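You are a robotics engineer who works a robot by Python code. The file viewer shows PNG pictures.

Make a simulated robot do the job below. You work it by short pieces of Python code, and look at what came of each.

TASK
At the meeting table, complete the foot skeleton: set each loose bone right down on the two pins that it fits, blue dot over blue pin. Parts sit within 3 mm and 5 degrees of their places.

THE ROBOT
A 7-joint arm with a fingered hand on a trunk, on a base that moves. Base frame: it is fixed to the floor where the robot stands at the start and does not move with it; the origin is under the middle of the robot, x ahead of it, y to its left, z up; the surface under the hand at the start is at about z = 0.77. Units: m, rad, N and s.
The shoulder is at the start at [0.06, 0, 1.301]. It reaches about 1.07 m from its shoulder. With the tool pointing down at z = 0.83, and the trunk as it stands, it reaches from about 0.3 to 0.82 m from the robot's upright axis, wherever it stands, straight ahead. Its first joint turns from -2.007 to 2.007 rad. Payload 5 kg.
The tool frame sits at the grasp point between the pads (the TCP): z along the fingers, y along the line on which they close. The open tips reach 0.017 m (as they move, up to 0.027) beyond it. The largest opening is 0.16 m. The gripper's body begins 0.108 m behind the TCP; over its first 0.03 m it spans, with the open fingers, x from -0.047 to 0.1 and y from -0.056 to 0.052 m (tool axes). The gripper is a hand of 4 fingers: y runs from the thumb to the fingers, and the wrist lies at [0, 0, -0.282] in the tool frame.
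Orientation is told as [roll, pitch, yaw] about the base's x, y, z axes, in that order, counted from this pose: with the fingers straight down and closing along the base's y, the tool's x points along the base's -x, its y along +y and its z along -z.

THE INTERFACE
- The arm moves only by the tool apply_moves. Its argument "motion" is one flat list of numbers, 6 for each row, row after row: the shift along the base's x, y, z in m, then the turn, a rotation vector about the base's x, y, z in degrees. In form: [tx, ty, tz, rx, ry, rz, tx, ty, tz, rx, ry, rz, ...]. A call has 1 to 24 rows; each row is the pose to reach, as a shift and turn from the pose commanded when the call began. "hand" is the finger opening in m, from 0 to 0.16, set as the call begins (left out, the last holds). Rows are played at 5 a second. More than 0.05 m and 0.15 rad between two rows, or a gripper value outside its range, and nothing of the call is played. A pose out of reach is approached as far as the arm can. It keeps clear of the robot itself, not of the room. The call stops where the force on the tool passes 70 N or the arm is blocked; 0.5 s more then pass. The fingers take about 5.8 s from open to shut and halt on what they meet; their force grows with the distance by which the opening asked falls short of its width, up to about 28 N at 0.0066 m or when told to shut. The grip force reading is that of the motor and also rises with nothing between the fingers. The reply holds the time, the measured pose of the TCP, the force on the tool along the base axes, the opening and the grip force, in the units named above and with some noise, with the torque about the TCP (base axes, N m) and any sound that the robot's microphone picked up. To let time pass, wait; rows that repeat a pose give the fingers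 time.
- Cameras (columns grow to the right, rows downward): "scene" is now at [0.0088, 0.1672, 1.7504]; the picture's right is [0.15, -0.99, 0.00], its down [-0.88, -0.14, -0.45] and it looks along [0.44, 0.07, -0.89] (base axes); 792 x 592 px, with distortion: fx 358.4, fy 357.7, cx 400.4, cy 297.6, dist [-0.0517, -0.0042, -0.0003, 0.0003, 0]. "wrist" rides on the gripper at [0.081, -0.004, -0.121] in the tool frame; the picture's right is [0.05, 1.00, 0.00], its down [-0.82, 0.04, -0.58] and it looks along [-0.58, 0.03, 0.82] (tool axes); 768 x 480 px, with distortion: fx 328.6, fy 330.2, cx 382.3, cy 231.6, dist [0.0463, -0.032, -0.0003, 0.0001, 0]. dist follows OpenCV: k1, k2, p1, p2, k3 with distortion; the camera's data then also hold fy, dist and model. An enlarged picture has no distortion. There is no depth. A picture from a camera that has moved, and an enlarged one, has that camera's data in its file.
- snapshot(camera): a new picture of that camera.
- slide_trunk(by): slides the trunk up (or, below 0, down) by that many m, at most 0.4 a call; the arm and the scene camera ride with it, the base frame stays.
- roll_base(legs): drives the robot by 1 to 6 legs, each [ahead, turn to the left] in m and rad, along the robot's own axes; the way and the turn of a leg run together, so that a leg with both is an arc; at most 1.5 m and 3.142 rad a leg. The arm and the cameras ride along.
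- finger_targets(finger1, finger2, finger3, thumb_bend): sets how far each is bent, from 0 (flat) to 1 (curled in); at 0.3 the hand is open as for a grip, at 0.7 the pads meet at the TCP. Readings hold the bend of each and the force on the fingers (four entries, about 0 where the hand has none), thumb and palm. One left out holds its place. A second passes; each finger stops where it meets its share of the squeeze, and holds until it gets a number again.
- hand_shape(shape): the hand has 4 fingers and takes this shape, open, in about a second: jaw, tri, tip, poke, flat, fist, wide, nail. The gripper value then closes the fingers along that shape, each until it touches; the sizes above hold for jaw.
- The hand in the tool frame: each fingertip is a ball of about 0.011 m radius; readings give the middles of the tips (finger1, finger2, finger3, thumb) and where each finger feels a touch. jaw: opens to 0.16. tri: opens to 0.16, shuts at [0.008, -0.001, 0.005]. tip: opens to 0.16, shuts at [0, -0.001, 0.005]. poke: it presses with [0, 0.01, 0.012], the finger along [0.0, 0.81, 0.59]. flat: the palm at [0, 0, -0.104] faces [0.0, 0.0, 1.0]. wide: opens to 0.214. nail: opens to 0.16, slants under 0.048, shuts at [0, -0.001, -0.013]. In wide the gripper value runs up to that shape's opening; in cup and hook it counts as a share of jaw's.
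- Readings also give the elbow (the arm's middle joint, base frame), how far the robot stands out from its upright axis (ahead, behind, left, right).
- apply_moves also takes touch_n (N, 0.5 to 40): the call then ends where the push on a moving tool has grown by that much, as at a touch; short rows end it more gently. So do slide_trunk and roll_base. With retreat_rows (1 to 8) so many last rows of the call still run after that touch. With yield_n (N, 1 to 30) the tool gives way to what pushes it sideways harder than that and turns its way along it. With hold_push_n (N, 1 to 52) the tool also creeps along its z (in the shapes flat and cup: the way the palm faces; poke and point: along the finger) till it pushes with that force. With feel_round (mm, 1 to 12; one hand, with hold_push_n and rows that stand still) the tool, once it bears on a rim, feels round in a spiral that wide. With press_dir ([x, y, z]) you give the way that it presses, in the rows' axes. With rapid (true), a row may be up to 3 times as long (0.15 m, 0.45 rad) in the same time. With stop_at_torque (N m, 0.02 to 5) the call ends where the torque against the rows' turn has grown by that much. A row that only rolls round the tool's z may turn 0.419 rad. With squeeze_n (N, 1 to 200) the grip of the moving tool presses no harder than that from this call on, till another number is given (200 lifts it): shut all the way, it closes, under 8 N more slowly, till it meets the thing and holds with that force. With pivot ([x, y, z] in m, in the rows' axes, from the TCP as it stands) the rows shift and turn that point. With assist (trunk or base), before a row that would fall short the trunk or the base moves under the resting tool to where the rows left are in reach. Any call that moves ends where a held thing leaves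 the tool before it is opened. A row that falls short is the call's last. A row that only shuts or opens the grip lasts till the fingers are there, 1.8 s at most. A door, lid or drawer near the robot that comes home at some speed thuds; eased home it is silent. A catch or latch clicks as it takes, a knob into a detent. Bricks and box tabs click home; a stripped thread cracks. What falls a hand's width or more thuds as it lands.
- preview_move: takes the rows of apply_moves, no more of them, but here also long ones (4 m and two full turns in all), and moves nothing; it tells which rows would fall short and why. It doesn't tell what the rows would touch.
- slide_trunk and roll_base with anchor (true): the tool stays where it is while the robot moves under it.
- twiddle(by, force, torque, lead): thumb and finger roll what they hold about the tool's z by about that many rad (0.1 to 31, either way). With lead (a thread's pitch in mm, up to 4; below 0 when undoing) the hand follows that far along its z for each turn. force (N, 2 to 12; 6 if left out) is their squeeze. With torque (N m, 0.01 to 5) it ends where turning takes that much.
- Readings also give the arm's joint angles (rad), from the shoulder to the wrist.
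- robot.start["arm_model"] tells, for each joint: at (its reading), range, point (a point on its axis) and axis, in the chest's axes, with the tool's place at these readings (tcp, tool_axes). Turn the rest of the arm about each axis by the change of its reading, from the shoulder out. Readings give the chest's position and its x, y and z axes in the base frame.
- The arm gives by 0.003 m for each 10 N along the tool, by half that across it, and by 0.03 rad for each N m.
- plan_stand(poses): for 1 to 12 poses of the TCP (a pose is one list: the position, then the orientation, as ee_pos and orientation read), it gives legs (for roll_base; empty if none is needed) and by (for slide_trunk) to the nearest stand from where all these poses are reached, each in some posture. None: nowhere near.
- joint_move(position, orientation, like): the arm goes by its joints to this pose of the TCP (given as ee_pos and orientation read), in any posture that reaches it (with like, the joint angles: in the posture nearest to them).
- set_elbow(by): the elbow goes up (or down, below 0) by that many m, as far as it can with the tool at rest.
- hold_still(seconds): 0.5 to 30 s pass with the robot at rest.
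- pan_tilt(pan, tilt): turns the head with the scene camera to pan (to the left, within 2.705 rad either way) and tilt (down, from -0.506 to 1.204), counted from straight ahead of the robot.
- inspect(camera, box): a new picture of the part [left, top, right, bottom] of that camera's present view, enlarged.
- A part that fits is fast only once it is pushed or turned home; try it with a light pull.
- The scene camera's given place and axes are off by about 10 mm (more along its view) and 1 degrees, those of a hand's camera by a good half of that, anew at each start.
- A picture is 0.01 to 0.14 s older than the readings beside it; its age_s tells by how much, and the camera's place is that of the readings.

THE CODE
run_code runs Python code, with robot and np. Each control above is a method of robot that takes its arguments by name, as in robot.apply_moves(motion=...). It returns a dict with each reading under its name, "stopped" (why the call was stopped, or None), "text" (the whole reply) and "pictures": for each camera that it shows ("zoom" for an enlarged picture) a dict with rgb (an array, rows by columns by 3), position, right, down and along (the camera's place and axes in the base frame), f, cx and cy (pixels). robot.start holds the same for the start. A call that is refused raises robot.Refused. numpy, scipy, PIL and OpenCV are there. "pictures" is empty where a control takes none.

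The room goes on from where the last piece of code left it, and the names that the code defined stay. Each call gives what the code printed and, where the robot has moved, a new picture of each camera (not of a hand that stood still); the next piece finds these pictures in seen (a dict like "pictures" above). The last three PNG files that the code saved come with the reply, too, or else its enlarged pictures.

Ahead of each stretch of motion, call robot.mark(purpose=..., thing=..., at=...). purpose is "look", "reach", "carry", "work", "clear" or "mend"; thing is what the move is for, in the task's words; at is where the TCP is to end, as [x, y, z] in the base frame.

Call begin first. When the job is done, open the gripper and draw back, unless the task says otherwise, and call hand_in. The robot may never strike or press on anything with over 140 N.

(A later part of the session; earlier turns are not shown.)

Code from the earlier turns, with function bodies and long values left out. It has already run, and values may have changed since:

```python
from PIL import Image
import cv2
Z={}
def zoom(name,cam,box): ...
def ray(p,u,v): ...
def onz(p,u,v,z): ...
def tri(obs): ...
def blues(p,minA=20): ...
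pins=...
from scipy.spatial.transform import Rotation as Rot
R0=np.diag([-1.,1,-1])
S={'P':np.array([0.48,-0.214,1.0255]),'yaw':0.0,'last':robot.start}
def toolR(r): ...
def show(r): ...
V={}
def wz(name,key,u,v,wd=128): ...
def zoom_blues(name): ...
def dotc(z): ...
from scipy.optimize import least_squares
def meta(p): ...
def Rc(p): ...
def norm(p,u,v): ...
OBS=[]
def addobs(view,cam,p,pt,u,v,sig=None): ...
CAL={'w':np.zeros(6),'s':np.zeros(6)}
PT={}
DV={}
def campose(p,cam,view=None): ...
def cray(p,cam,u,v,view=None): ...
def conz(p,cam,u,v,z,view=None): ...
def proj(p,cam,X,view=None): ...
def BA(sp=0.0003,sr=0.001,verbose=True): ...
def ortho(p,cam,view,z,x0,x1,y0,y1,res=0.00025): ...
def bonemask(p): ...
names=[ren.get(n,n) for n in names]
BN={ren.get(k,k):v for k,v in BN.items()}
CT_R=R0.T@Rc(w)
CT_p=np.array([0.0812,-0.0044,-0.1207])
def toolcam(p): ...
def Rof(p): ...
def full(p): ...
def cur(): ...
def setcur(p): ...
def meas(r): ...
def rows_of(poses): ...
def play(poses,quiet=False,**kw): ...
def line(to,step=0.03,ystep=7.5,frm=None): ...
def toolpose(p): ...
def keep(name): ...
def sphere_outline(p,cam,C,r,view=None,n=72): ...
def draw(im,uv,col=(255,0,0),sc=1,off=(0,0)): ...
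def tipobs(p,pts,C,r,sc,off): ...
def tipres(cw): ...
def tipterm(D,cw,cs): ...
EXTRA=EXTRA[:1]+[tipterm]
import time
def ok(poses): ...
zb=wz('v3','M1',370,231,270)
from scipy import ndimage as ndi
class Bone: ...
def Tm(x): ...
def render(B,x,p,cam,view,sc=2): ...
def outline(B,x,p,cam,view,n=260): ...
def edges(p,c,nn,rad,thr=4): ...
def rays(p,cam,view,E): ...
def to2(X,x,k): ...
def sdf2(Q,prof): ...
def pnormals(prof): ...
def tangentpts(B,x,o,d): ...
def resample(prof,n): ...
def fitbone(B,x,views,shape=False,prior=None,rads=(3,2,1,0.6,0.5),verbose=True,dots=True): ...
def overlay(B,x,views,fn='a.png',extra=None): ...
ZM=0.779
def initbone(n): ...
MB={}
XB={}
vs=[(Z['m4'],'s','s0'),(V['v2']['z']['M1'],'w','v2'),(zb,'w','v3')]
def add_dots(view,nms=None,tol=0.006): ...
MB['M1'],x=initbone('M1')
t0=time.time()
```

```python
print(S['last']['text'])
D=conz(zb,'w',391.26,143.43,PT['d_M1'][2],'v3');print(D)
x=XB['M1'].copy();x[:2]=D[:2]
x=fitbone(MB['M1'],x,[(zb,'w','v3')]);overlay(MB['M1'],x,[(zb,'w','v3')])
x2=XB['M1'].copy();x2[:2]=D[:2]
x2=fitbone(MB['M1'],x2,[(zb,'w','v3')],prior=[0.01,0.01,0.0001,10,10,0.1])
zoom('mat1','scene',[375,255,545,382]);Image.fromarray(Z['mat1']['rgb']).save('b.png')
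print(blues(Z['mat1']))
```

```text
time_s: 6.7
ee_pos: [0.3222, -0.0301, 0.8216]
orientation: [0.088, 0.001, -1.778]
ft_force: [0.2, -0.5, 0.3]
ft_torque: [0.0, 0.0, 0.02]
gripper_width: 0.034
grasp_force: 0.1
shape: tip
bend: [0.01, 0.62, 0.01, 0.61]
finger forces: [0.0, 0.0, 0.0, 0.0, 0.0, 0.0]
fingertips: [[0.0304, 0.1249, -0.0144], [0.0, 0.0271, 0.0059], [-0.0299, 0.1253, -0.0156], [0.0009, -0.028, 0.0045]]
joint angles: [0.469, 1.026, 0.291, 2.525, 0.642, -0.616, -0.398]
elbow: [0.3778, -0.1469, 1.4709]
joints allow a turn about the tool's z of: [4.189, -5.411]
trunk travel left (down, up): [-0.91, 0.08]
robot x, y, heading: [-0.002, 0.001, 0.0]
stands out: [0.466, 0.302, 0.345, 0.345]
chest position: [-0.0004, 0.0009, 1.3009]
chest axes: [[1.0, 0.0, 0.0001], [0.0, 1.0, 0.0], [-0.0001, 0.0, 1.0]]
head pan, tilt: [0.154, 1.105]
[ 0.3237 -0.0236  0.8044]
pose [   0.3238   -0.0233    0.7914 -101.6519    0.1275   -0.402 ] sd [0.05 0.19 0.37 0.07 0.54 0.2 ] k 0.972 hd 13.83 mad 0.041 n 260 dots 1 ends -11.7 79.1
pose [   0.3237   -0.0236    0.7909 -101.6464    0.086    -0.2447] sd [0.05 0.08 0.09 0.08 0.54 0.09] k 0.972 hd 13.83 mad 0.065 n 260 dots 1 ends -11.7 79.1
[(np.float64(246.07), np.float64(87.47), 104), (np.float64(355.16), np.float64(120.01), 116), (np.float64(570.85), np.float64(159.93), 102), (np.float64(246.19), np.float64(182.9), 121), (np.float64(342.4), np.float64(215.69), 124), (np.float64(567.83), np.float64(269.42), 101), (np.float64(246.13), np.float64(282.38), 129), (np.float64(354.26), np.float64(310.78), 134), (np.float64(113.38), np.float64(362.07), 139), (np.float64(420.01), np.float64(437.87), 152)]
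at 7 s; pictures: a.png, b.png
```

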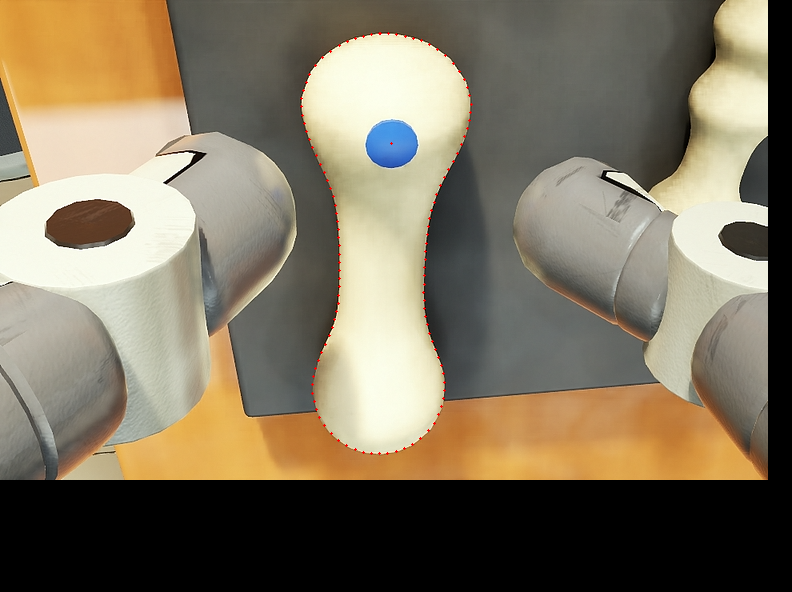

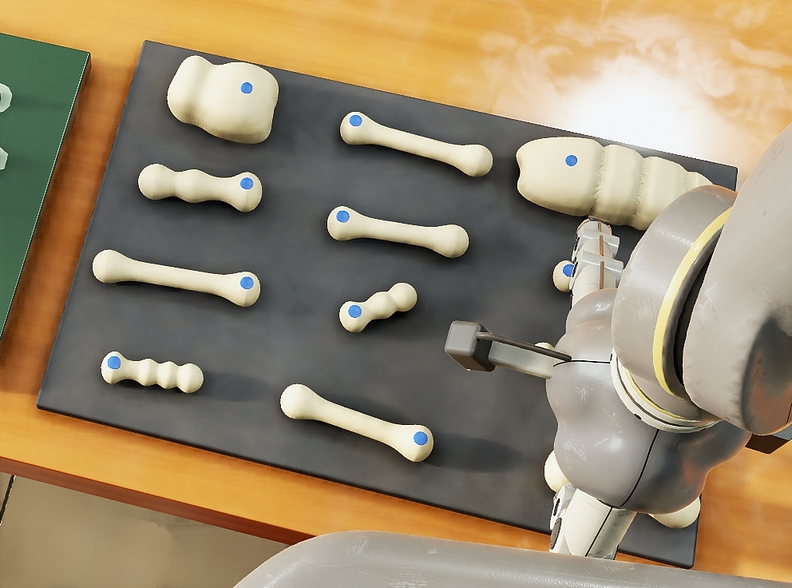

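```python
XB['M1']=x2;ZM=0.7772
G=np.array([0,0,0.005])
def grasp_pose(x,s,up,roll,yawoff=0):
    t,R=Tm([*x[:4],0,0]);c=t+R[:,0]*s+[0,0,up];p=np.array([0,0,0,x[3]+yawoff,roll,0.]);p[:3]=c-Rof(p).as_matrix()@R0@G;return p
gp=grasp_pose(XB['M1'],0.033,0.0025,8);print(gp)
robot.mark(purpose='reach',thing='first metatarsal bone',at=gp[:3].tolist())
mid=gp+[0.001,0.005,0.012,0,-1,0]
r=play(ok(line(mid,0.012)+line(gp,0.006,frm=mid)))
r=play([gp],hand=0.0,squeeze_n=12)
print(r['text'])
```

```text
[   0.3164   -0.0558    0.7983 -101.6464    8.        0.    ]
t 8.4 stop None | pos [ 0.3144 -0.0553  0.8009] rpy [   7.39    0.23 -101.47] F [-1.2, 1.6, 8.9] T [0.1, 0.32, -0.06] w 0.0341 g 0.0
   ff [0.0, 0.0, 0.0, 0.0, 10.2, 0.0] tips [[0.0304, 0.1249, -0.0144], [0.0, 0.0271, 0.0059], [-0.0299, 0.1253, -0.0156], [0.0007, -0.0276, 0.0036]] q [0.571, 1.114, 0.26, 2.519, 0.524, -0.735, -0.363] chest [-0.0006, 0.001, 1.301]
t 10.3 stop None | pos [ 0.3131 -0.0556  0.7995] rpy [   7.62   -0.11 -101.47] F [-2.6, 0.5, 7.5] T [0.1, 0.18, 0.0] w 0.0139 g 5.1
   ff [0.0, 5.8, 0.0, 0.0, 12.1, 0.1] tips [[0.0298, 0.1111, -0.0043], [0.0004, 0.013, 0.0061], [-0.0303, 0.1116, -0.0037], [-0.0003, -0.021, 0.0029]] q [0.565, 1.117, 0.258, 2.519, 0.529, -0.742, -0.36] chest [-0.0006, 0.001, 1.3009]
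time_s: 10.3
ee_pos: [0.3131, -0.0556, 0.7995]
orientation: [0.133, -0.002, -1.771]
ft_force: [-2.6, 0.5, 7.5]
mean force: [-2.69, 1.17, 9.26]
ft_torque: [0.1, 0.18, 0.0]
gripper_width: 0.0139
grasp_force: 5.1
shape: tip
bend: [0.13, 0.69, 0.13, 0.65]
finger forces: [0.0, 5.8, 0.0, 0.0, 12.1, 0.1]
fingertips: [[0.0298, 0.1111, -0.0043], [0.0004, 0.013, 0.0061], [-0.0303, 0.1116, -0.0037], [-0.0003, -0.021, 0.0029]]
touch: [-, [-0.0007, 0.0054, 0.0072], -, [0.0009, -0.0179, 0.0132]]
joint angles: [0.565, 1.117, 0.258, 2.519, 0.529, -0.742, -0.36]
elbow: [0.3716, -0.1843, 1.4348]
joints allow a turn about the tool's z of: [4.363, -5.061]
trunk travel left (down, up): [-0.91, 0.08]
robot x, y, heading: [-0.002, 0.001, 0.0]
stands out: [0.455, 0.302, 0.345, 0.345]
chest position: [-0.0006, 0.001, 1.3009]
chest axes: [[1.0, 0.0, 0.0003], [0.0, 1.0, -0.0001], [-0.0003, 0.0001, 1.0]]
head pan, tilt: [0.154, 1.105]
at 10 s; pictures: scene, wrist
```

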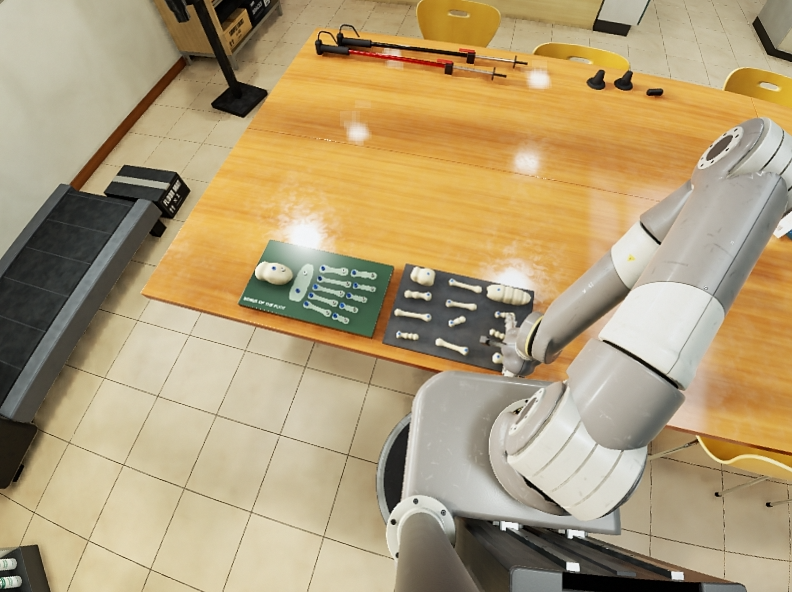

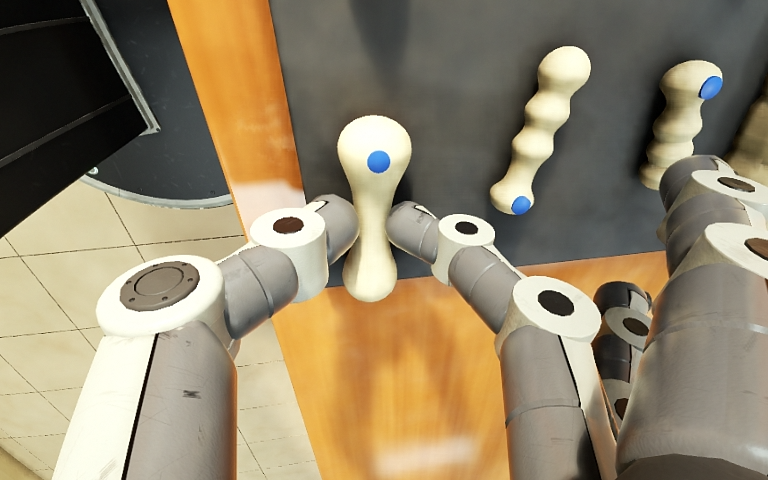

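```python
keep('v4');zoom_blues('v4');nm=[n for n in names if n!='M1'];add_dots('v4',nm)
zb=wz('v4','M1',372,208,340)
D=conz(zb,'w',*max(dotc(zb),key=lambda q:q[2])[:2],0.8044);x=XB['M1'].copy();x[:2]=D[:2]
x=fitbone(MB['M1'],x,[(zb,'w','v4')]);overlay(MB['M1'],x,[(zb,'w','v4')])
def T4(x): T=np.eye(4);T[:3,:3]=Rof(x).as_matrix();T[:3,3]=x[:3];return T
def X6(T): e=Rot.from_matrix(T[:3,:3]).as_euler('xyz',degrees=True);return np.array([*T[:3,3],e[2],e[0],e[1]])
inv=np.linalg.inv
IH=inv(T4(toolpose(zb)))@T4(x);print('in hand',X6(IH))
robot.mark(purpose='carry',thing='first metatarsal bone',at=[0.535,0.48,0.81])
a_=cur()+[0,0,0.012,0,0,0];b_=cur()+[0.012,0.012,0.035,0,0,0];c_=np.array([0.42,0.2,0.90,-96,8,0])
r=play(ok(line(a_,0.006)+line(b_,0.015,frm=a_)+line(c_,0.035,frm=b_)));print(r['text'])
```

```text
v4 tool by cam [   0.3135   -0.0558    0.7993 -101.6823    7.6258   -0.056 ] cmd [   0.3164   -0.0558    0.7983 -101.6464    8.        0.    ] scene [0.0082 0.1674 1.7501]
v4 ['T4', 'T2']
pose [   0.3191   -0.0237    0.7897 -101.826     0.7719   -0.3066] sd [0.05 0.12 0.3  0.09 0.54 0.2 ] k 0.972 hd 13.83 mad 0.042 n 215 dots 1 ends -11.7 79.1
in hand [-0.0325 -0.0022 -0.0094 -0.1092 -6.8542 -0.2674]
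t 13.2 stop None | pos [0.4232 0.1999 0.8997] rpy [  7.91  -0.34 -95.97] F [0.2, 0.0, -0.1] T [-0.02, -0.03, 0.0] w 0.0138 g 5.0
   ff [0.0, 3.4, 0.1, 0.0, 3.2, 0.0] tips [[0.0297, 0.1105, -0.0054], [-0.0001, 0.0141, 0.0057], [-0.0304, 0.1105, -0.0046], [0.0002, -0.0212, 0.0035]] q [-0.272, 0.764, 0.309, 2.269, 1.714, -0.34, -0.972] chest [-0.0003, 0.0003, 1.3031]
time_s: 13.2
ee_pos: [0.4232, 0.1999, 0.8997]
orientation: [0.138, -0.006, -1.675]
ft_force: [0.2, 0.0, -0.1]
ft_torque: [-0.02, -0.03, 0.0]
gripper_width: 0.0138
grasp_force: 5.0
shape: tip
bend: [0.14, 0.69, 0.14, 0.65]
finger forces: [0.0, 3.4, 0.1, 0.0, 3.2, 0.0]
fingertips: [[0.0297, 0.1105, -0.0054], [-0.0001, 0.0141, 0.0057], [-0.0304, 0.1105, -0.0046], [0.0002, -0.0212, 0.0035]]
touch: [-, [-0.0001, 0.0069, 0.0077], -, [-0.0003, -0.0106, 0.0089]]
joint angles: [-0.272, 0.764, 0.309, 2.269, 1.714, -0.34, -0.972]
elbow: [0.3421, 0.0908, 1.5527]
joints allow a turn about the tool's z of: [5.061, -2.094]
trunk travel left (down, up): [-0.91, 0.08]
robot x, y, heading: [-0.002, 0.001, 0.0]
stands out: [0.548, 0.302, 0.345, 0.345]
chest position: [-0.0003, 0.0003, 1.3031]
chest axes: [[1.0, 0.0, -0.0001], [0.0, 1.0, 0.0], [0.0001, 0.0, 1.0]]
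head pan, tilt: [0.154, 1.105]
at 13 s; pictures: scene, wrist, a.png
```

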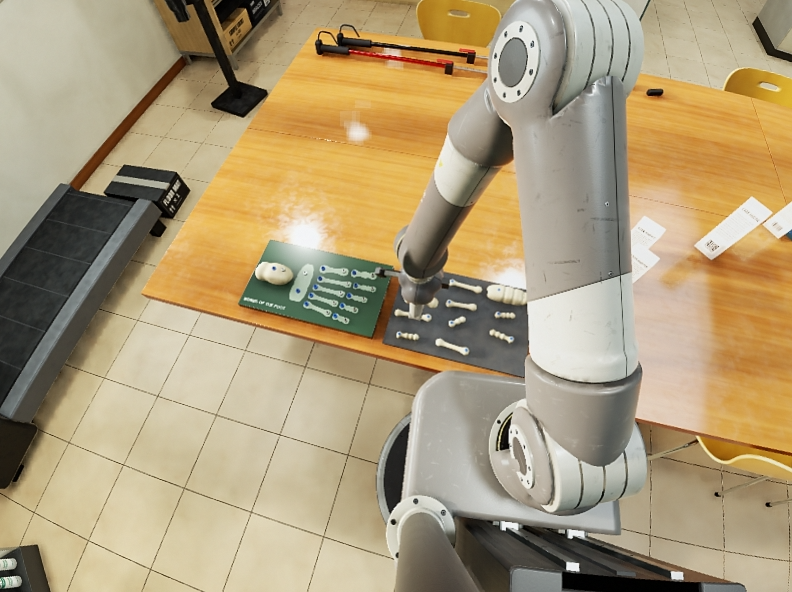

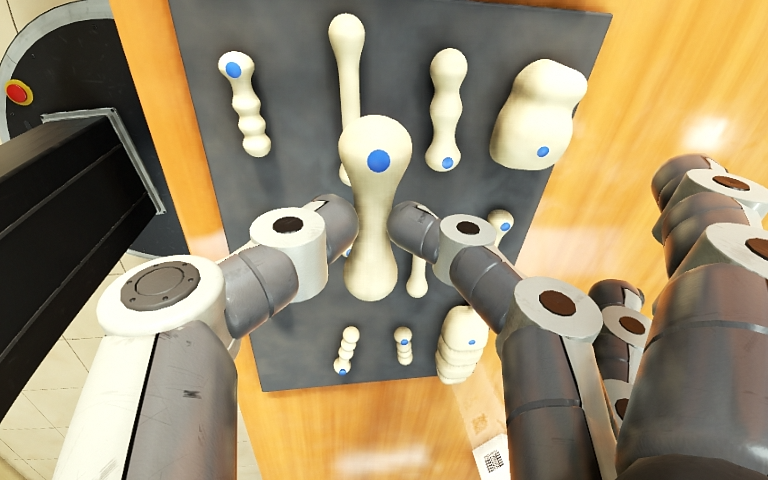

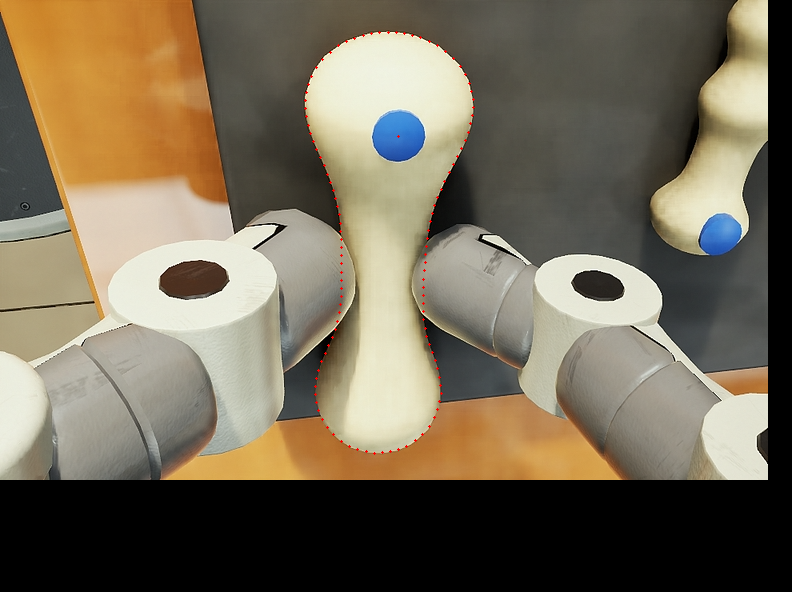

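```python
keep('v5');zoom_blues('v5');add_dots('v5',nm)
zb=wz('v5','M1',372,208,340)
wz('v5','T3',245,103,200);wz('v5','T1',446,110,230);wz('v5','talus',540,115,220);wz('v5','M2',346,90,280)
zc1=wz('v5','c1',262,391);zc2=wz('v5','c2',612,15)
BA()
def inhand(n,view,key=None,**kw):
    global IH
    z=V[view]['z'][key or n];q=toolcam(z);q['position']=R0@CT_p;q['right'],q['down'],q['along']=(R0@CT_R).T
    x=fitbone(MB[n],X6(IH),[(q,'w',None)],**kw);overlay(MB[n],x,[(q,'w',None)]);IH=T4(x);return x
inhand('M1','v5')
r=play(ok(line([0.47,0.43,0.90,-93,8,0],0.035)))
```

```text
v5 tool by cam [  0.4213   0.2004   0.8997 -95.9297   8.0327  -0.2592] cmd [  0.42   0.2    0.9  -96.     8.     0.  ] scene [0.0089 0.1672 1.751 ]
v5 ['T3', 'talus', 'T1', 'M3', 'T5', 'T4', 'mid', 'T2']
chi2 88.6 dof 77
w [ 2.12   -1.1344  5.6105 12.9119  0.2568  1.3183] +- [0.4443 0.4305 0.6364 1.3945 1.5588 1.5619]
s [-14.869    5.891   14.4052  -6.0204  -7.1765  26.6027] +- [4.1363 4.1806 1.6843 4.025  4.1205 1.9963]
  big v5 d_T5 [5.9315 1.3659]
s0 [-0.    0.01 -0.01  0.06  0.03 -0.07]
v0 [ 0.12 -0.21  0.2   0.4  -0.62 -0.55]
v1 [-0.    0.06 -0.03  0.12  0.07 -0.32]
v2 [-0.29  0.2  -0.25  0.66  1.35  0.43]
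v3 [-0.23 -0.36 -0.26 -0.38  0.72 -0.26]
v4 [ 0.45  0.32  0.48  0.14 -1.28  0.8 ]
v5 [-0.05 -0.03 -0.12 -0.01  0.11 -0.26]
d_M1 [0.3288 0.005  0.8035] [0.4 0.4 1.2] 2
d_M2 [0.416  0.1748 0.7976] [0.6 0.5 1. ] 1
d_M3 [0.5389 0.116  0.7979] [0.4 0.4 0.8] 3
d_M4 [0.3291 0.0626 0.7976] [0.5 0.5 1. ] 1
d_M5 [0.4691 0.1191 0.7976] [0.4 0.4 0.9] 3
d_T1 [0.483  0.1815 0.8009] [0.5 0.4 0.9] 3
d_T2 [ 0.3791 -0.0604  0.7954] [0.3 0.4 0.8] 5
d_T3 [0.3543 0.2497 0.7954] [0.6 0.4 0.9] 2
d_T4 [ 0.4503 -0.0236  0.7957] [0.3 0.3 0.8] 7
d_T5 [0.4062 0.1069 0.7954] [0.4 0.4 0.8] 3
d_mid [ 0.5198 -0.0203  0.8106] [0.3 0.3 0.8] 5
d_talus [0.5448 0.1884 0.8148] [0.5 0.4 0.9] 3
mc_fr [ 0.5459 -0.1346  0.7775] [0.9 0.6 1.8] 2
mc_nr [ 0.2778 -0.1006  0.7797] [0.5 0.8 1.3] 3
pose [-0.0328 -0.0026 -0.0099  0.0267 -5.6251 -0.3425] sd [0.12 0.05 0.31 0.08 0.54 0.21] k 0.972 hd 13.83 mad 0.043 n 227 dots 1 ends -11.7 79.1
t 15.0 stop None | pos [0.47   0.4298 0.9003] rpy [  7.85  -0.23 -92.88] F [-0.7, -0.1, -0.5] T [0.03, -0.01, -0.01] w 0.0138 g 5.5
   ff [0.1, 3.4, 0.0, 0.0, 3.1, 0.0] tips [[0.0297, 0.1105, -0.0054], [-0.0001, 0.0141, 0.0057], [-0.0304, 0.1105, -0.0046], [0.0002, -0.0212, 0.0035]] q [-0.429, 1.052, 0.581, 1.665, 2.299, -0.813, -1.26] chest [-0.0005, 0.0005, 1.3031]
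at 15 s; pictures: scene, wrist, a.png
```

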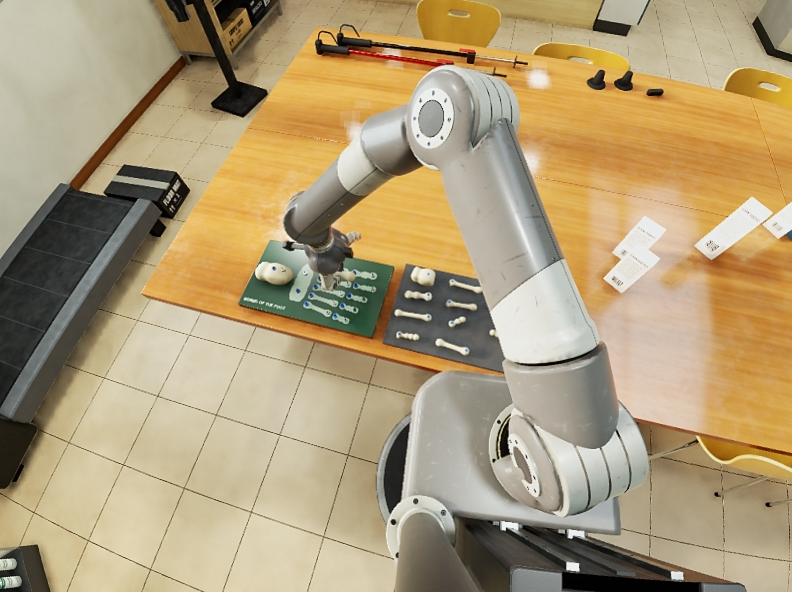

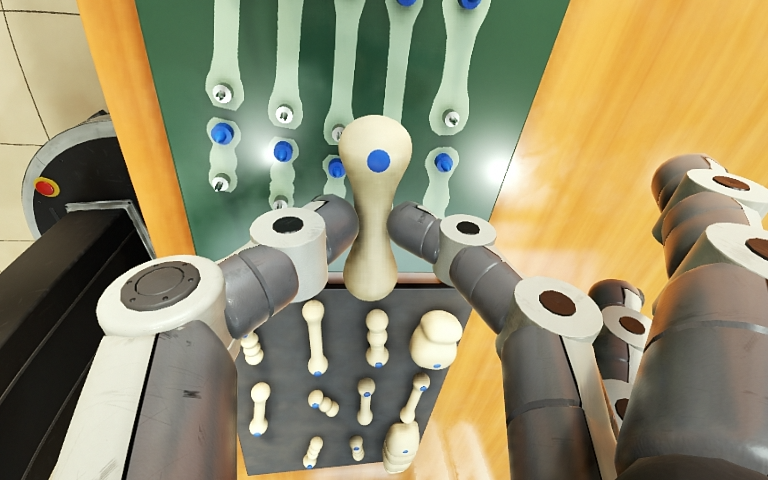

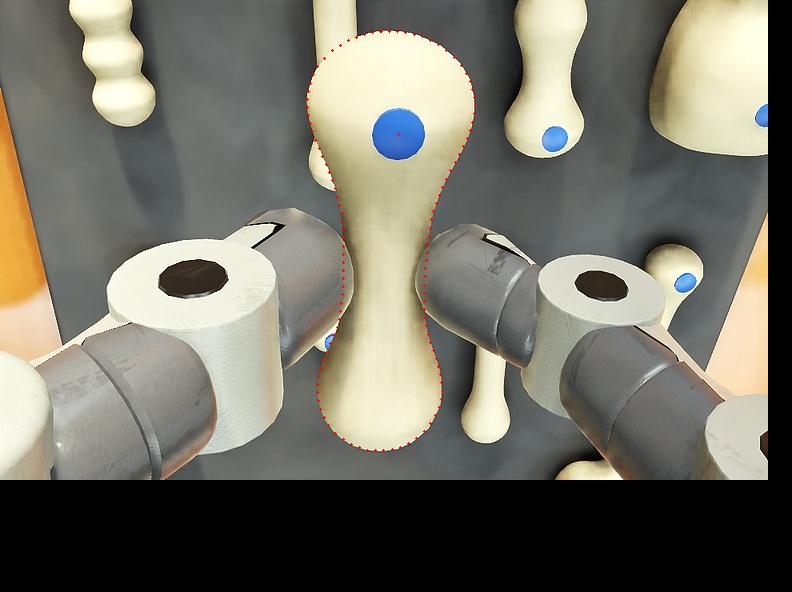

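```python
OBS[:]=[o for o in OBS if not(o[0]=='v5' and o[2]=='d_T5')]
keep('v6')
wz('v6','M1',372,208,340);inhand('M1','v6')
for i,(u,v) in enumerate([(318,372),(378,365),(437,367),(368,389)]): wz('v6','far%d'%i,u,v)
wz('v6','p1',452,135);wz('v6','p2',250,122);wz('v6','p3',250,180);wz('v6','p4',310,140);wz('v6','p5',437,10)
zoom('h6','scene',[290,235,370,295])
Image.fromarray(np.vstack([V['v6']['z'][k]['rgb'] for k in ('p1','p2')])).save('a.png')
Image.fromarray(np.vstack([V['v6']['z'][k]['rgb'] for k in ('p3','far1')])).save('b.png')
Image.fromarray(Z['h6']['rgb']).save('c.png')
```

```text
v6 tool by cam [  0.4699   0.4298   0.9004 -93.0087   7.9164  -0.1631] cmd [  0.47   0.43   0.9  -93.     8.     0.  ] scene [0.0085 0.1675 1.751 ]
pose [-0.0328 -0.0026 -0.0098  0.0251 -5.5859 -0.3327] sd [0.12 0.05 0.3  0.08 0.54 0.21] k 0.972 hd 13.83 mad 0.047 n 220 dots 1 ends -11.7 79.1
at 15 s; pictures: a.png, b.png, c.png
```

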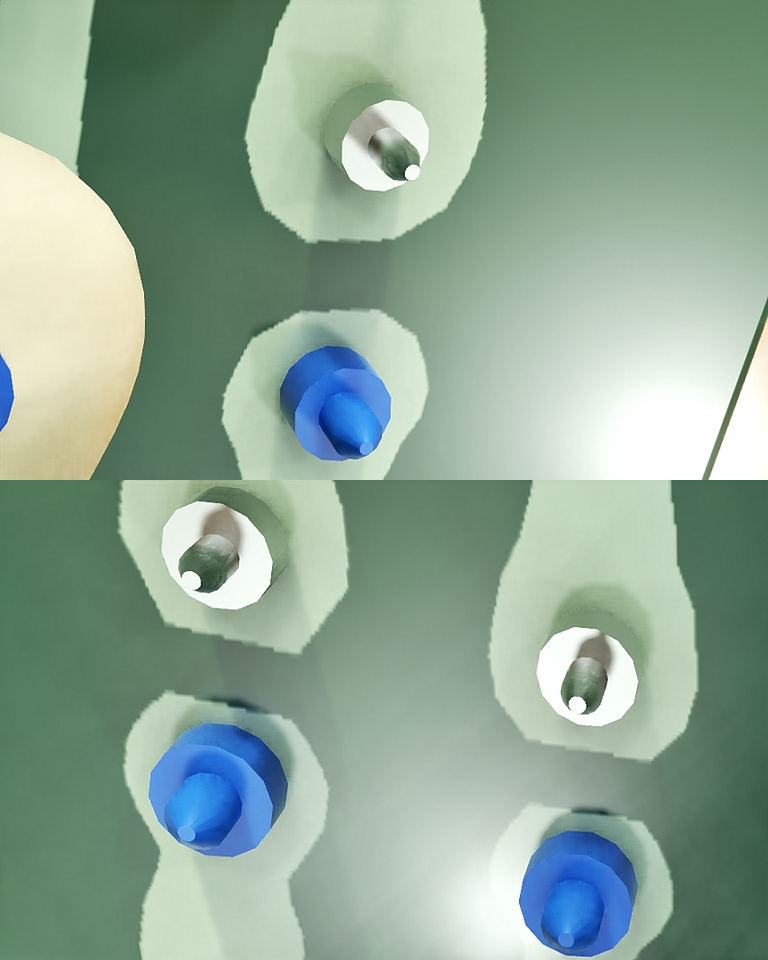

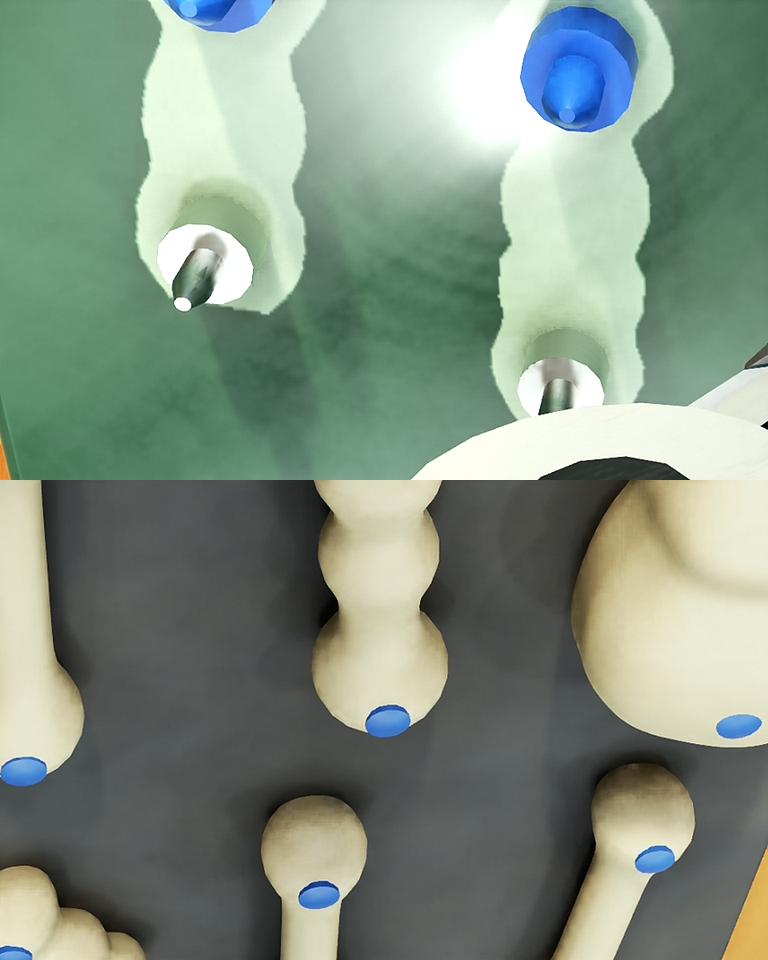

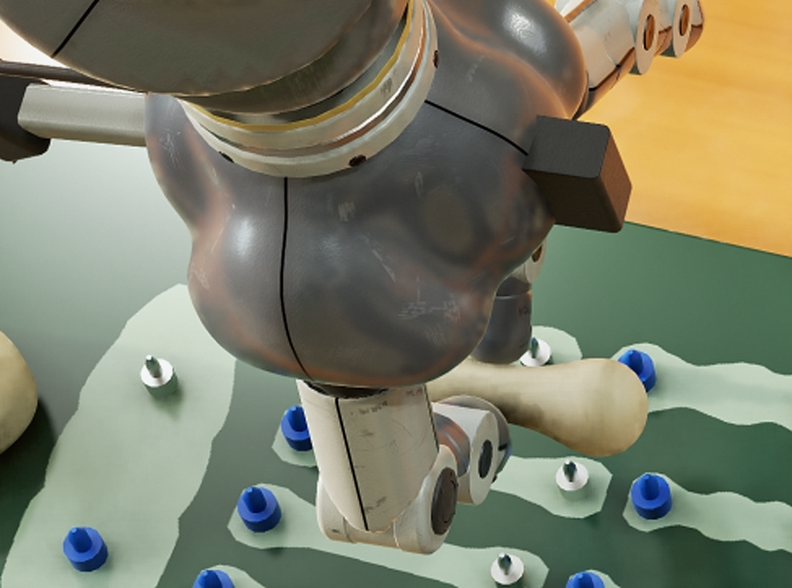

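```python
HC=0.006;RB=0.0058;RS=0.0048
def pin_contour(p,cam,view,X,blue):
    a=np.linspace(0,2*np.pi,48,endpoint=False);c=np.c_[np.cos(a),np.sin(a),0*a]
    top=proj(p,cam,X+c*(RB if blue else RS),view);t=np.roll(top,-1,0)-np.roll(top,1,0);nn=np.c_[-t[:,1],t[:,0]];nn/=np.linalg.norm(nn,axis=1,keepdims=True)
    if ((top-top.mean(0))*nn).sum()<0: nn=-nn
    if blue:
        bot=proj(p,cam,X+c*RB-[0,0,HC],view);use=((bot-top)*nn).sum(1)>0;top=np.where(use[:,None],bot,top)
    return top,nn
def find_pin(p,cam,view,X,blue,rng=3.0):
    H,W=p['rgb'].shape[:2];o,R=campose(p,cam,view)
    if (X-o)@R[:,2]<0.03: return None
    c0=proj(p,cam,X,view);c,nn=pin_contour(p,cam,view,X,blue)
    if c[:,0].min()<2 or c[:,1].min()<2 or c[:,0].max()>W-3 or c[:,1].max()>H-3: return None
    im=p['rgb'].astype(np.float32);F=np.clip((im[...,2]-im[...,0])/(im.sum(2)+30)*400,0,100) if blue else im[...,2]*0.5+im[...,0]*0.5
    if blue: F=np.clip(255-im[...,0],0,255)*0+F
    F=cv2.GaussianBlur(F,(0,0),0.8);pxmm=p['f']/np.linalg.norm(X-o)/1000
    samp=lambda P,F=F: ndi.map_coordinates(F,[P[...,1],P[...,0]],order=1,mode='nearest')
    g=np.arange(-rng*pxmm,rng*pxmm+.1,1.0);off=np.stack(np.meshgrid(g,g),-1).reshape(-1,2);dl=max(1.5,0.25*pxmm)
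    sc=np.clip(samp(c[None]-nn*dl+off[:,None])-samp(c[None]+nn*dl+off[:,None]),-10,40).mean(1);d=off[sc.argmax()]
    if sc.max()<14: return None
    Fe=cv2.GaussianBlur(-im[...,0],(0,0),0.8) if blue else F
    for it in range(2):
        ts=np.arange(-1,1.01,0.05)*max(3,0.6*pxmm);I_=samp(c[:,None]+d+ts[None,:,None]*nn[:,None],Fe);gr=np.clip(-np.gradient(I_,axis=1),0,None);w=np.clip(gr-0.5*gr.max(1,keepdims=True),0,None)
        tt=(w*ts).sum(1)/(w.sum(1)+1e-9);good=gr.sum(1)>18
        if good.sum()<20: return None
        s=least_squares(lambda y:(nn[good]@y[:2]+y[2]-tt[good]),[0,0,0],loss='cauchy',f_scale=0.1*pxmm);d=d+s.x[:2]
    inl=(abs(s.fun)<0.17*pxmm).sum()/48
    return c0+d,inl,s.x[2]/pxmm,c+d
PINS=[]
for k,(u,v) in pins.items():
    PT['b_'+k]=conz(Z['board0'],'s',*u,0.797,'s0');PT['s_'+k]=conz(Z['board0'],'s',*v,0.797,'s0');PINS+=['b_'+k,'s_'+k]
def ctri(obs):
    A=np.zeros((3,3));b=np.zeros(3)
    for p,cam,view,u,v in obs:
        o,d=cray(p,cam,u,v,view);M=np.eye(3)-np.outer(d,d);A+=M;b+=M@o
    X=np.linalg.solve(A,b);return X,np.linalg.norm(np.cross(X-o,d))
print(ctri([(Z['b2'],'s','s0',384.5,156.5),(V['v6']['z']['p1'],'w','v6',385.5,145.5)]))
print(ctri([(Z['b2'],'s','s0',380,138),(V['v6']['z']['p1'],'w','v6',412,172)]))
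print(ctri([(Z['b3'],'s','s0',499.5,390.5),(V['v6']['z']['p3'],'w','v6',205.5,264.5)]))
```

```text
(array([0.533 , 0.4439, 0.7988]), np.float64(6.48148127128091e-05))
(array([0.5331, 0.4439, 0.8089]), np.float64(0.00039444432513918796))
(array([0.3749, 0.4065, 0.798 ]), np.float64(0.00011582981138713885))
at 15 s; pictures: none, as the robot has not moved
```

```python
for k,(u,v) in pins.items():
    PT['b_'+k]=conz(Z['board0'],'s',u[0],u[1]-1.5,0.7985,'s0');PT['s_'+k]=conz(Z['board0'],'s',v[0],v[1]-1,0.7985,'s0')
def add_pins(view,cam,pics,pinlist=None,rng=3.0,mininl=0.7,fn='b.png'):
    best={};OBS[:]=[o for o in OBS if not(o[0]==view and o[2] in (pinlist or PINS))]
    for p in pics:
        for k in (pinlist or PINS):
            f=find_pin(p,cam,view,PT[k],k[0]=='b',rng)
            if f and f[1]>=mininl and (k not in best or f[1]*p['f']>best[k][1][1]*best[k][0]['f']): best[k]=(p,f)
    tiles=[]
    for k,(p,f) in best.items():
        addobs(view,cam,p,k,*f[0],0.0005 if cam=='w' else 0.0002)
        sc=150/(np.ptp(f[3],axis=0).max()*1.3);M=np.array([[sc,0,90-sc*f[0][0]],[0,sc,90-sc*f[0][1]]]);im=cv2.warpAffine(np.ascontiguousarray(p['rgb']),M,(180,180),flags=cv2.INTER_CUBIC)
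        draw(im,(f[3]-f[0])*sc+90);cv2.putText(im,k,(2,14),0,0.5,(255,255,0));tiles.append(im)
    print(view,{k:(round(float(f[1]),2),round(float(f[2]),2)) for k,(p,f) in best.items()})
    if tiles and fn:
        while len(tiles)%6: tiles.append(tiles[0]*0)
        Image.fromarray(np.vstack([np.hstack(tiles[i:i+6]) for i in range(0,len(tiles),6)])).save(fn)
    return best
add_pins('s0','s',[Z[k] for k in('b1','b2','b3')],fn='a.png',mininl=0.55)
add_pins('v6','w',[V['v6']['z'][k] for k in('p1','p2','p3','p4','p5')])
add_dots('v6',['M2','T1','talus','M5','M3'])
FLAT=list(PINS)
EXTRA=EXTRA[:2]+[lambda D,cw,cs:[(D[k][2]-D['s_M3'][2])/0.0002 for k in FLAT if k in D]]
BA(0.0004,0.0012)
```

```text
s0 {'b_mid': (0.85, 0.29), 's_mid': (0.83, 0.19), 'b_M2': (0.81, 0.22), 'b_M3': (0.75, 0.2), 'b_M4': (0.71, 0.24), 'b_M5': (0.73, 0.23), 'b_M1': (0.79, 0.3), 's_M1': (0.83, 0.16), 's_M2': (0.83, 0.16), 's_M3': (0.85, 0.17), 's_M4': (0.85, 0.16), 's_M5': (0.83, 0.16), 'b_T1': (0.77, 0.29), 'b_T2': (0.9, 0.16), 's_T2': (0.56, 0.4), 'b_T3': (0.67, 0.13), 's_T3': (0.79, 0.16), 'b_T4': (0.69, 0.12), 's_T4': (0.81, 0.16), 'b_T5': (0.73, 0.16), 's_T5': (0.85, 0.16)}
v6 {'s_M1': (0.92, 0.19), 'b_T1': (0.9, 0.31), 's_M4': (0.98, 0.21), 's_M5': (1.0, 0.24), 'b_T5': (0.96, 0.32), 'b_T4': (1.0, 0.29), 's_T5': (0.88, 0.23), 'b_T3': (0.79, 0.29)}
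v6 ['M2', 'M5', 'T1', 'talus', 'M3']
chi2 56.1 dof 101
w [ 1.9695 -1.0118  5.8103 13.265   1.8697  0.5386] +- [0.4074 0.416  0.6408 1.2894 1.3773 1.2903]
s [-14.2813   3.1574  14.8031  -8.7045  -7.6135  26.3651] +- [3.1927 3.2926 1.2045 3.2622 3.1802 1.6525]
s0 [ 0.    0.02 -0.02  0.09  0.06 -0.1 ]
v0 [ 0.17 -0.22  0.17  0.59 -0.81 -0.78]
v1 [-0.03  0.09 -0.03  0.16  0.21 -0.6 ]
v2 [-0.37  0.22 -0.3   0.56  1.45  0.32]
v3 [-0.14 -0.48 -0.29 -0.47  0.5  -0.07]
v4 [ 0.52  0.35  0.68  0.03 -1.33  0.79]
v5 [-0.39 -0.07  0.06 -0.25  0.44 -1.05]
v6 [ 0.23  0.08 -0.27  0.46 -0.1   1.44]
b_M1 [0.5359 0.51   0.7978] [0.7 0.6 0.8] 1
b_M2 [0.4997 0.5113 0.7978] [0.7 0.6 0.8] 1
b_M3 [0.4703 0.518  0.7978] [0.7 0.6 0.8] 1
b_M4 [0.4408 0.5246 0.7978] [0.7 0.6 0.8] 1
b_M5 [0.4115 0.5313 0.7978] [0.7 0.6 0.8] 1
b_T1 [0.5324 0.4121 0.7978] [0.5 0.5 0.8] 2
b_T2 [0.4897 0.3989 0.7978] [0.6 0.5 0.8] 1
b_T3 [0.4544 0.4124 0.7976] [0.5 0.5 0.8] 2
b_T4 [0.4198 0.4261 0.7976] [0.5 0.5 0.8] 2
b_T5 [0.385  0.4393 0.7976] [0.6 0.5 0.8] 2
b_mid [0.4502 0.5678 0.7978] [0.7 0.7 0.8] 1
d_M1 [0.3289 0.0049 0.804 ] [0.4 0.4 1.2] 2
d_M2 [0.4158 0.1747 0.7982] [0.4 0.4 0.8] 2
d_M3 [0.5385 0.116  0.7983] [0.4 0.4 0.8] 4
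d_M4 [0.3291 0.0626 0.798 ] [0.5 0.5 0.9] 1
d_M5 [0.4688 0.1191 0.798 ] [0.4 0.4 0.8] 4
d_T1 [0.4826 0.1815 0.8015] [0.4 0.4 0.8] 4
d_T2 [ 0.3791 -0.0603  0.7958] [0.3 0.4 0.8] 5
d_T3 [0.3542 0.2494 0.7961] [0.5 0.4 0.8] 2
d_T4 [ 0.4502 -0.0235  0.7961] [0.3 0.3 0.8] 7
d_T5 [0.4061 0.1068 0.796 ] [0.4 0.4 0.8] 2
d_mid [ 0.5195 -0.0202  0.811 ] [0.3 0.3 0.8] 5
d_talus [0.5442 0.1884 0.8154] [0.4 0.4 0.8] 4
mc_fr [ 0.5457 -0.1343  0.7778] [0.9 0.6 1.8] 2
mc_nr [ 0.2781 -0.1007  0.7796] [0.5 0.7 1.3] 3
s_M1 [0.5337 0.444  0.7979] [0.6 0.5 0.8] 2
s_M2 [0.4922 0.424  0.7978] [0.6 0.5 0.8] 1
s_M3 [0.4583 0.4372 0.7978] [0.6 0.5 0.8] 1
s_M4 [0.425  0.4505 0.7978] [0.6 0.5 0.8] 2
s_M5 [0.3919 0.4633 0.7979] [0.6 0.5 0.8] 2
s_T2 [0.4857 0.3472 0.7978] [0.6 0.5 0.8] 1
s_T3 [0.4478 0.367  0.7978] [0.6 0.5 0.8] 1
s_T4 [0.4116 0.3871 0.7978] [0.6 0.5 0.8] 1
s_T5 [0.3756 0.4066 0.7979] [0.6 0.5 0.8] 2
s_mid [0.5122 0.5605 0.7978] [0.7 0.7 0.8] 1
at 15 s; pictures: a.png, b.png
```

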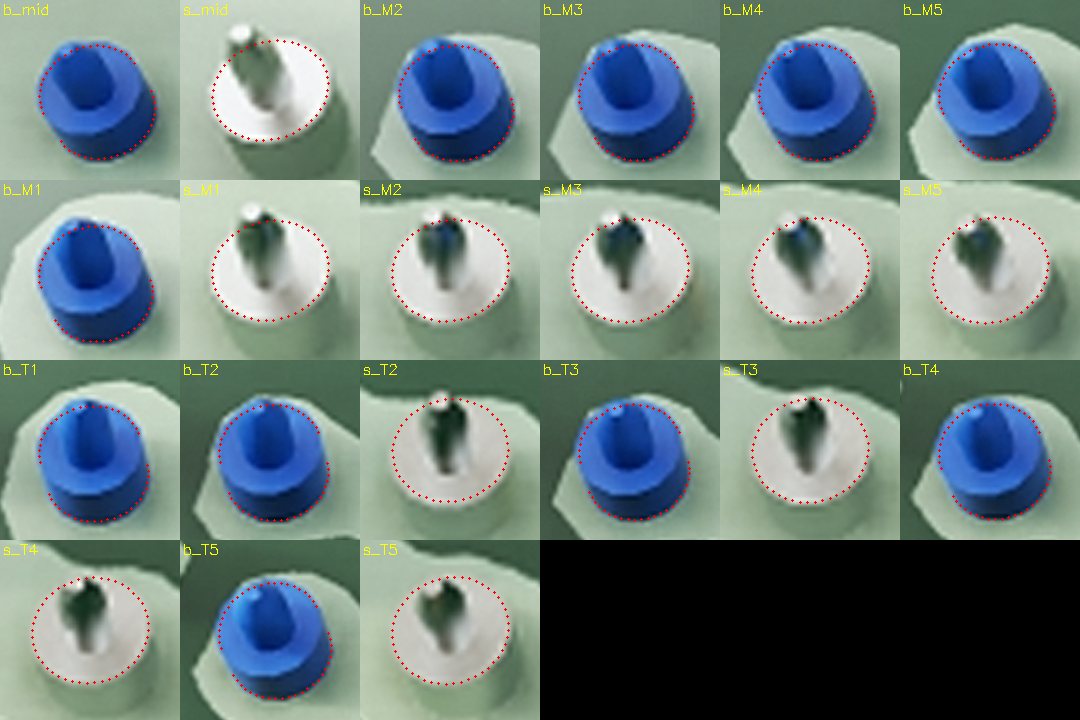

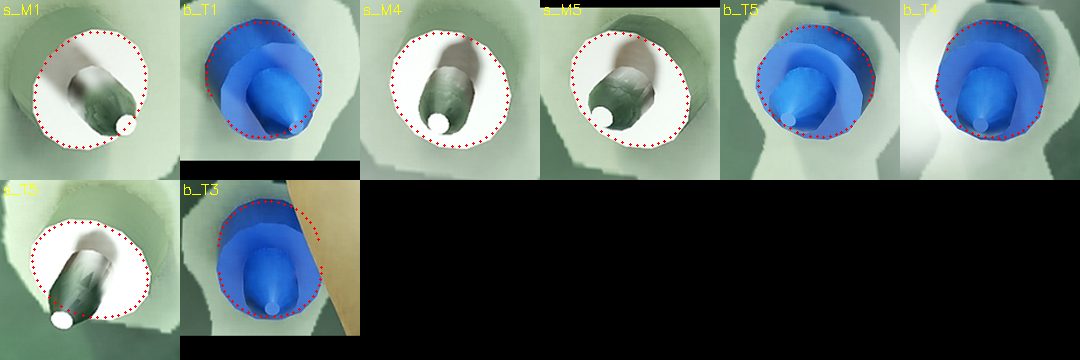

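```python
RB=0.006;RS=0.005;HC=0.007
add_pins('s0','s',[Z[k] for k in('b1','b2','b3')],fn=None,mininl=0.5,rng=1.5)
add_pins('v6','w',[V['v6']['z'][k] for k in('p1','p2','p3','p4','p5')],fn=None)
OBS[:]=[o for o in OBS if not(o[0]=='s0' and o[2] in('s_T1','s_T2'))]
addobs('s0','s',Z['b2'],'s_T1',666.8,197.3,0.0004);addobs('s0','s',Z['b2'],'s_T2',665.2,326.5,0.0004)
BA(0.0004,0.0012,False)
def seat(n,h):
    b,s=PT['b_'+n],PT['s_'+n];d=s-b;return np.array([b[0],b[1],(b[2]+s[2])/2+h,np.degrees(np.arctan2(d[1],d[0])),0,0])
for k in pins: print(k,round(np.linalg.norm(PT['b_'+k]-PT['s_'+k])*1e3,2),seat(k,0))
hv=X6(T4(seat('M1',0.0105+0.018))@inv(IH));print(hv)
m_=hv+[-0.01,-0.008,0.025,0,0,0]
r=play(ok(line(m_,0.03)+line(hv,0.012,frm=m_)))
```

```text
s0 {'b_mid': (0.9, -0.07), 's_mid': (0.83, -0.01), 'b_M2': (0.9, -0.13), 'b_M3': (0.85, -0.13), 'b_M4': (0.83, -0.12), 'b_M5': (0.83, -0.14), 'b_M1': (0.88, -0.08), 's_M1': (0.83, -0.03), 's_M2': (0.83, -0.04), 's_M3': (0.85, -0.02), 's_M4': (0.85, -0.03), 's_M5': (0.83, -0.04), 'b_T1': (0.85, -0.07), 's_T1': (0.52, -0.12), 'b_T2': (0.92, -0.2), 's_T2': (0.54, 0.2), 'b_T3': (0.77, -0.18), 's_T3': (0.77, -0.04), 'b_T4': (0.75, -0.21), 's_T4': (0.79, -0.03), 'b_T5': (0.77, -0.16), 's_T5': (0.85, -0.04)}
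v6 {'s_M1': (0.92, -0.01), 'b_T1': (0.88, -0.03), 's_M4': (0.98, -0.03), 's_M5': (1.0, -0.03), 'b_T4': (0.98, -0.05), 'b_T5': (1.0, -0.06), 's_T5': (0.85, -0.01), 'b_T3': (0.81, -0.06)}
chi2 50.4 dof 101
w [ 1.9995 -0.9864  5.8187 13.3777  1.6936  0.3873] +- [0.4074 0.4158 0.6408 1.2887 1.3765 1.2888]
s [-13.8694   2.2025  14.7428  -9.6336  -7.9955  26.5207] +- [3.1799 3.2797 1.2024 3.251  3.1681 1.6504]
mid 62.12 [ 0.4504  0.568   0.7981 -6.99    0.      0.    ]
M1 66.15 [  0.536    0.5102   0.7981 -92.1387   0.       0.    ]
M2 87.96 [  0.4998   0.5115   0.7981 -95.0945   0.       0.    ]
M3 81.88 [  0.4704   0.518    0.7981 -98.5934   0.       0.    ]
M4 75.94 [   0.4409    0.5248    0.7981 -102.0784    0.        0.    ]
M5 70.81 [   0.4115    0.5313    0.7981 -106.0702    0.        0.    ]
T1 58.13 [  0.5324   0.4121   0.7981 -92.9571   0.       0.    ]
T2 52.24 [  0.4897   0.3989   0.7981 -95.3816   0.       0.    ]
T3 46.04 [  0.4544   0.4124   0.7981 -98.6283   0.       0.    ]
T4 39.88 [   0.4198    0.4261    0.798  -101.9248    0.        0.    ]
T5 33.94 [   0.385     0.4393    0.7981 -106.057     0.        0.    ]
[  0.5364   0.4773   0.8364 -92.1313   5.5859   0.3335]
t 16.6 stop None | pos [0.535  0.4778 0.8346] rpy [  5.44   0.4  -92.13] F [0.1, -1.0, -0.5] T [-0.01, -0.04, 0.02] w 0.0138 g 5.1
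   ff [0.0, 3.4, 0.0, 0.0, 3.1, 0.0] tips [[0.0305, 0.1121, -0.0046], [-0.0001, 0.0141, 0.0057], [-0.0298, 0.1126, -0.0049], [0.0002, -0.0212, 0.0035]] q [-0.454, 1.328, 0.618, 1.246, 2.4, -0.939, -1.478] chest [0.0003, -0.0002, 1.2998]
at 17 s; pictures: scene, wrist
```

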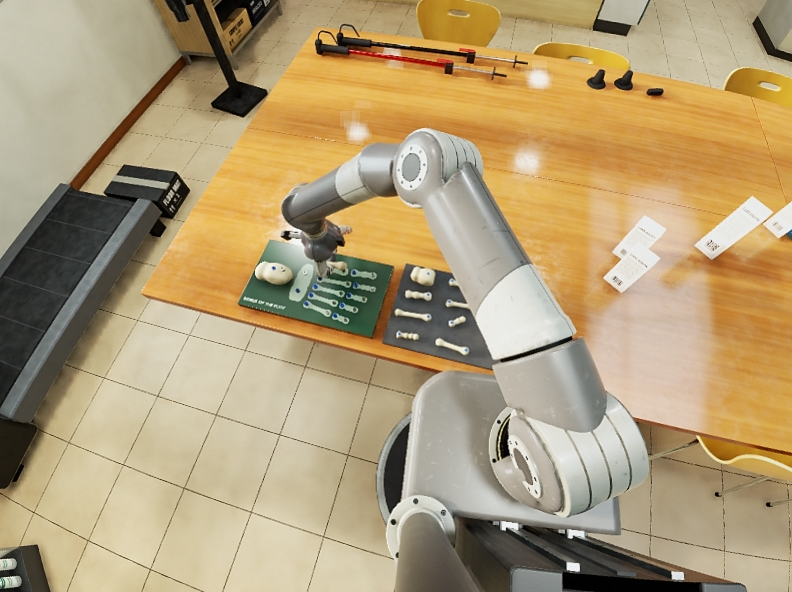

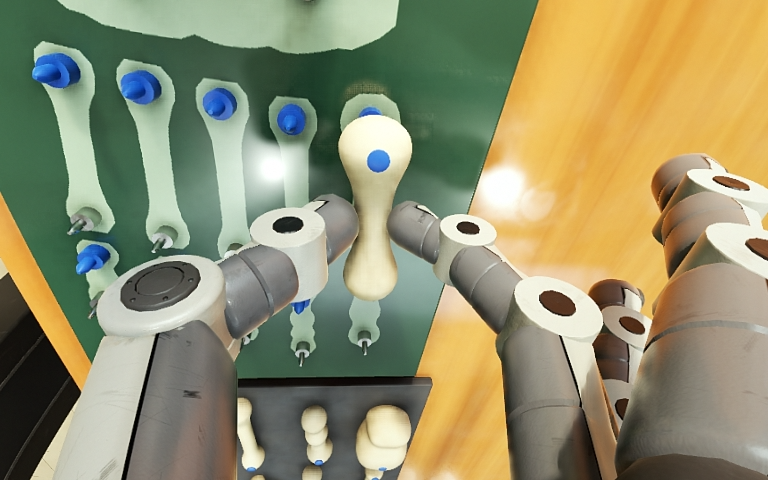

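```python
def zoom_pins(view,pinlist):
    w=V[view]['w'];out=[];o,R=campose(w,'w')
    for k in pinlist:
        Y=(PT[k]-o)@R
        if Y[2]<0.03 or abs(Y[0]/Y[2])>1.2 or abs(Y[1]/Y[2])>0.8: continue
        u,v=proj(w,'w',PT[k])
        if 12<u<756 and 12<v<468: out.append(wz(view,k,u,v))
    return out
keep('v7');pics=zoom_pins('v7',PINS);zb=wz('v7','M1',372,208,340)
add_pins('v7','w',pics,rng=2.5)
BA(0.0004,0.0012,False);print(DV['v7']*1e3)
inhand('M1','v7')
def truetool(view):
    p=V[view]['w'];R=Rc(p);o=np.array(p['position'])+R@CAL['w'][:3];dv=DV.get(view,np.zeros(6));o=o+dv[:3];R=Rot.from_rotvec(dv[3:]).as_matrix()@R
    Rt=R@CT_R.T;T=np.eye(4);T[:3,:3]=Rt@R0.T;T[:3,3]=o-R@CAL['w'][:3]-Rt@CT_p;return T
xb=X6(truetool('v7')@IH);print('bone',xb,'seat',seat('M1',0.0105),'tool',X6(truetool('v7')))
zoom('h7','scene',[295,240,365,292]);DV['s7']=DV['s0']
overlay(MB['M1'],xb,[(Z['h7'],'s','s7'),(zb,'w','v7')],extra=[PT[k] for k in PINS])
```

```text
v7 tool by cam [  0.5349   0.4761   0.8363 -92.1065   5.5951   0.3752] cmd [  0.5364   0.4773   0.8364 -92.1313   5.5859   0.3335] scene [0.0089 0.1676 1.7495]
v7 {'b_M2': (0.85, -0.05), 'b_M3': (1.0, -0.06), 'b_M4': (0.88, -0.06), 's_M4': (0.83, -0.04), 'b_M5': (0.81, -0.1), 's_M5': (0.71, -0.06), 's_T1': (0.83, -0.01), 's_T2': (0.9, -0.02)}
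chi2 55.8 dof 117
w [ 2.0058 -0.9146  5.8611 13.7493  1.8598  0.4165] +- [0.3888 0.4    0.6388 1.1495 1.2214 1.0438]
s [-13.8279   1.8578  15.0675  -9.9828  -7.9827  26.3902] +- [2.5198 2.9092 1.0612 2.9313 2.5502 1.4766]
[ 0.2126  0.1728 -0.2527  0.5932 -0.236  -0.4066]
pose [-0.0326 -0.0025 -0.01    0.0956 -5.4192 -0.2703] sd [0.12 0.05 0.3  0.08 0.54 0.21] k 0.972 hd 13.83 mad 0.044 n 223 dots 1 ends -11.7 79.1
bone [  0.5348   0.509    0.826  -92.061    0.1887   0.1313] seat [  0.5357   0.5099   0.8089 -92.1269   0.       0.    ] tool [  0.5351   0.4764   0.836  -92.1297   5.6073   0.4097]
at 17 s; pictures: b.png, a.png
```

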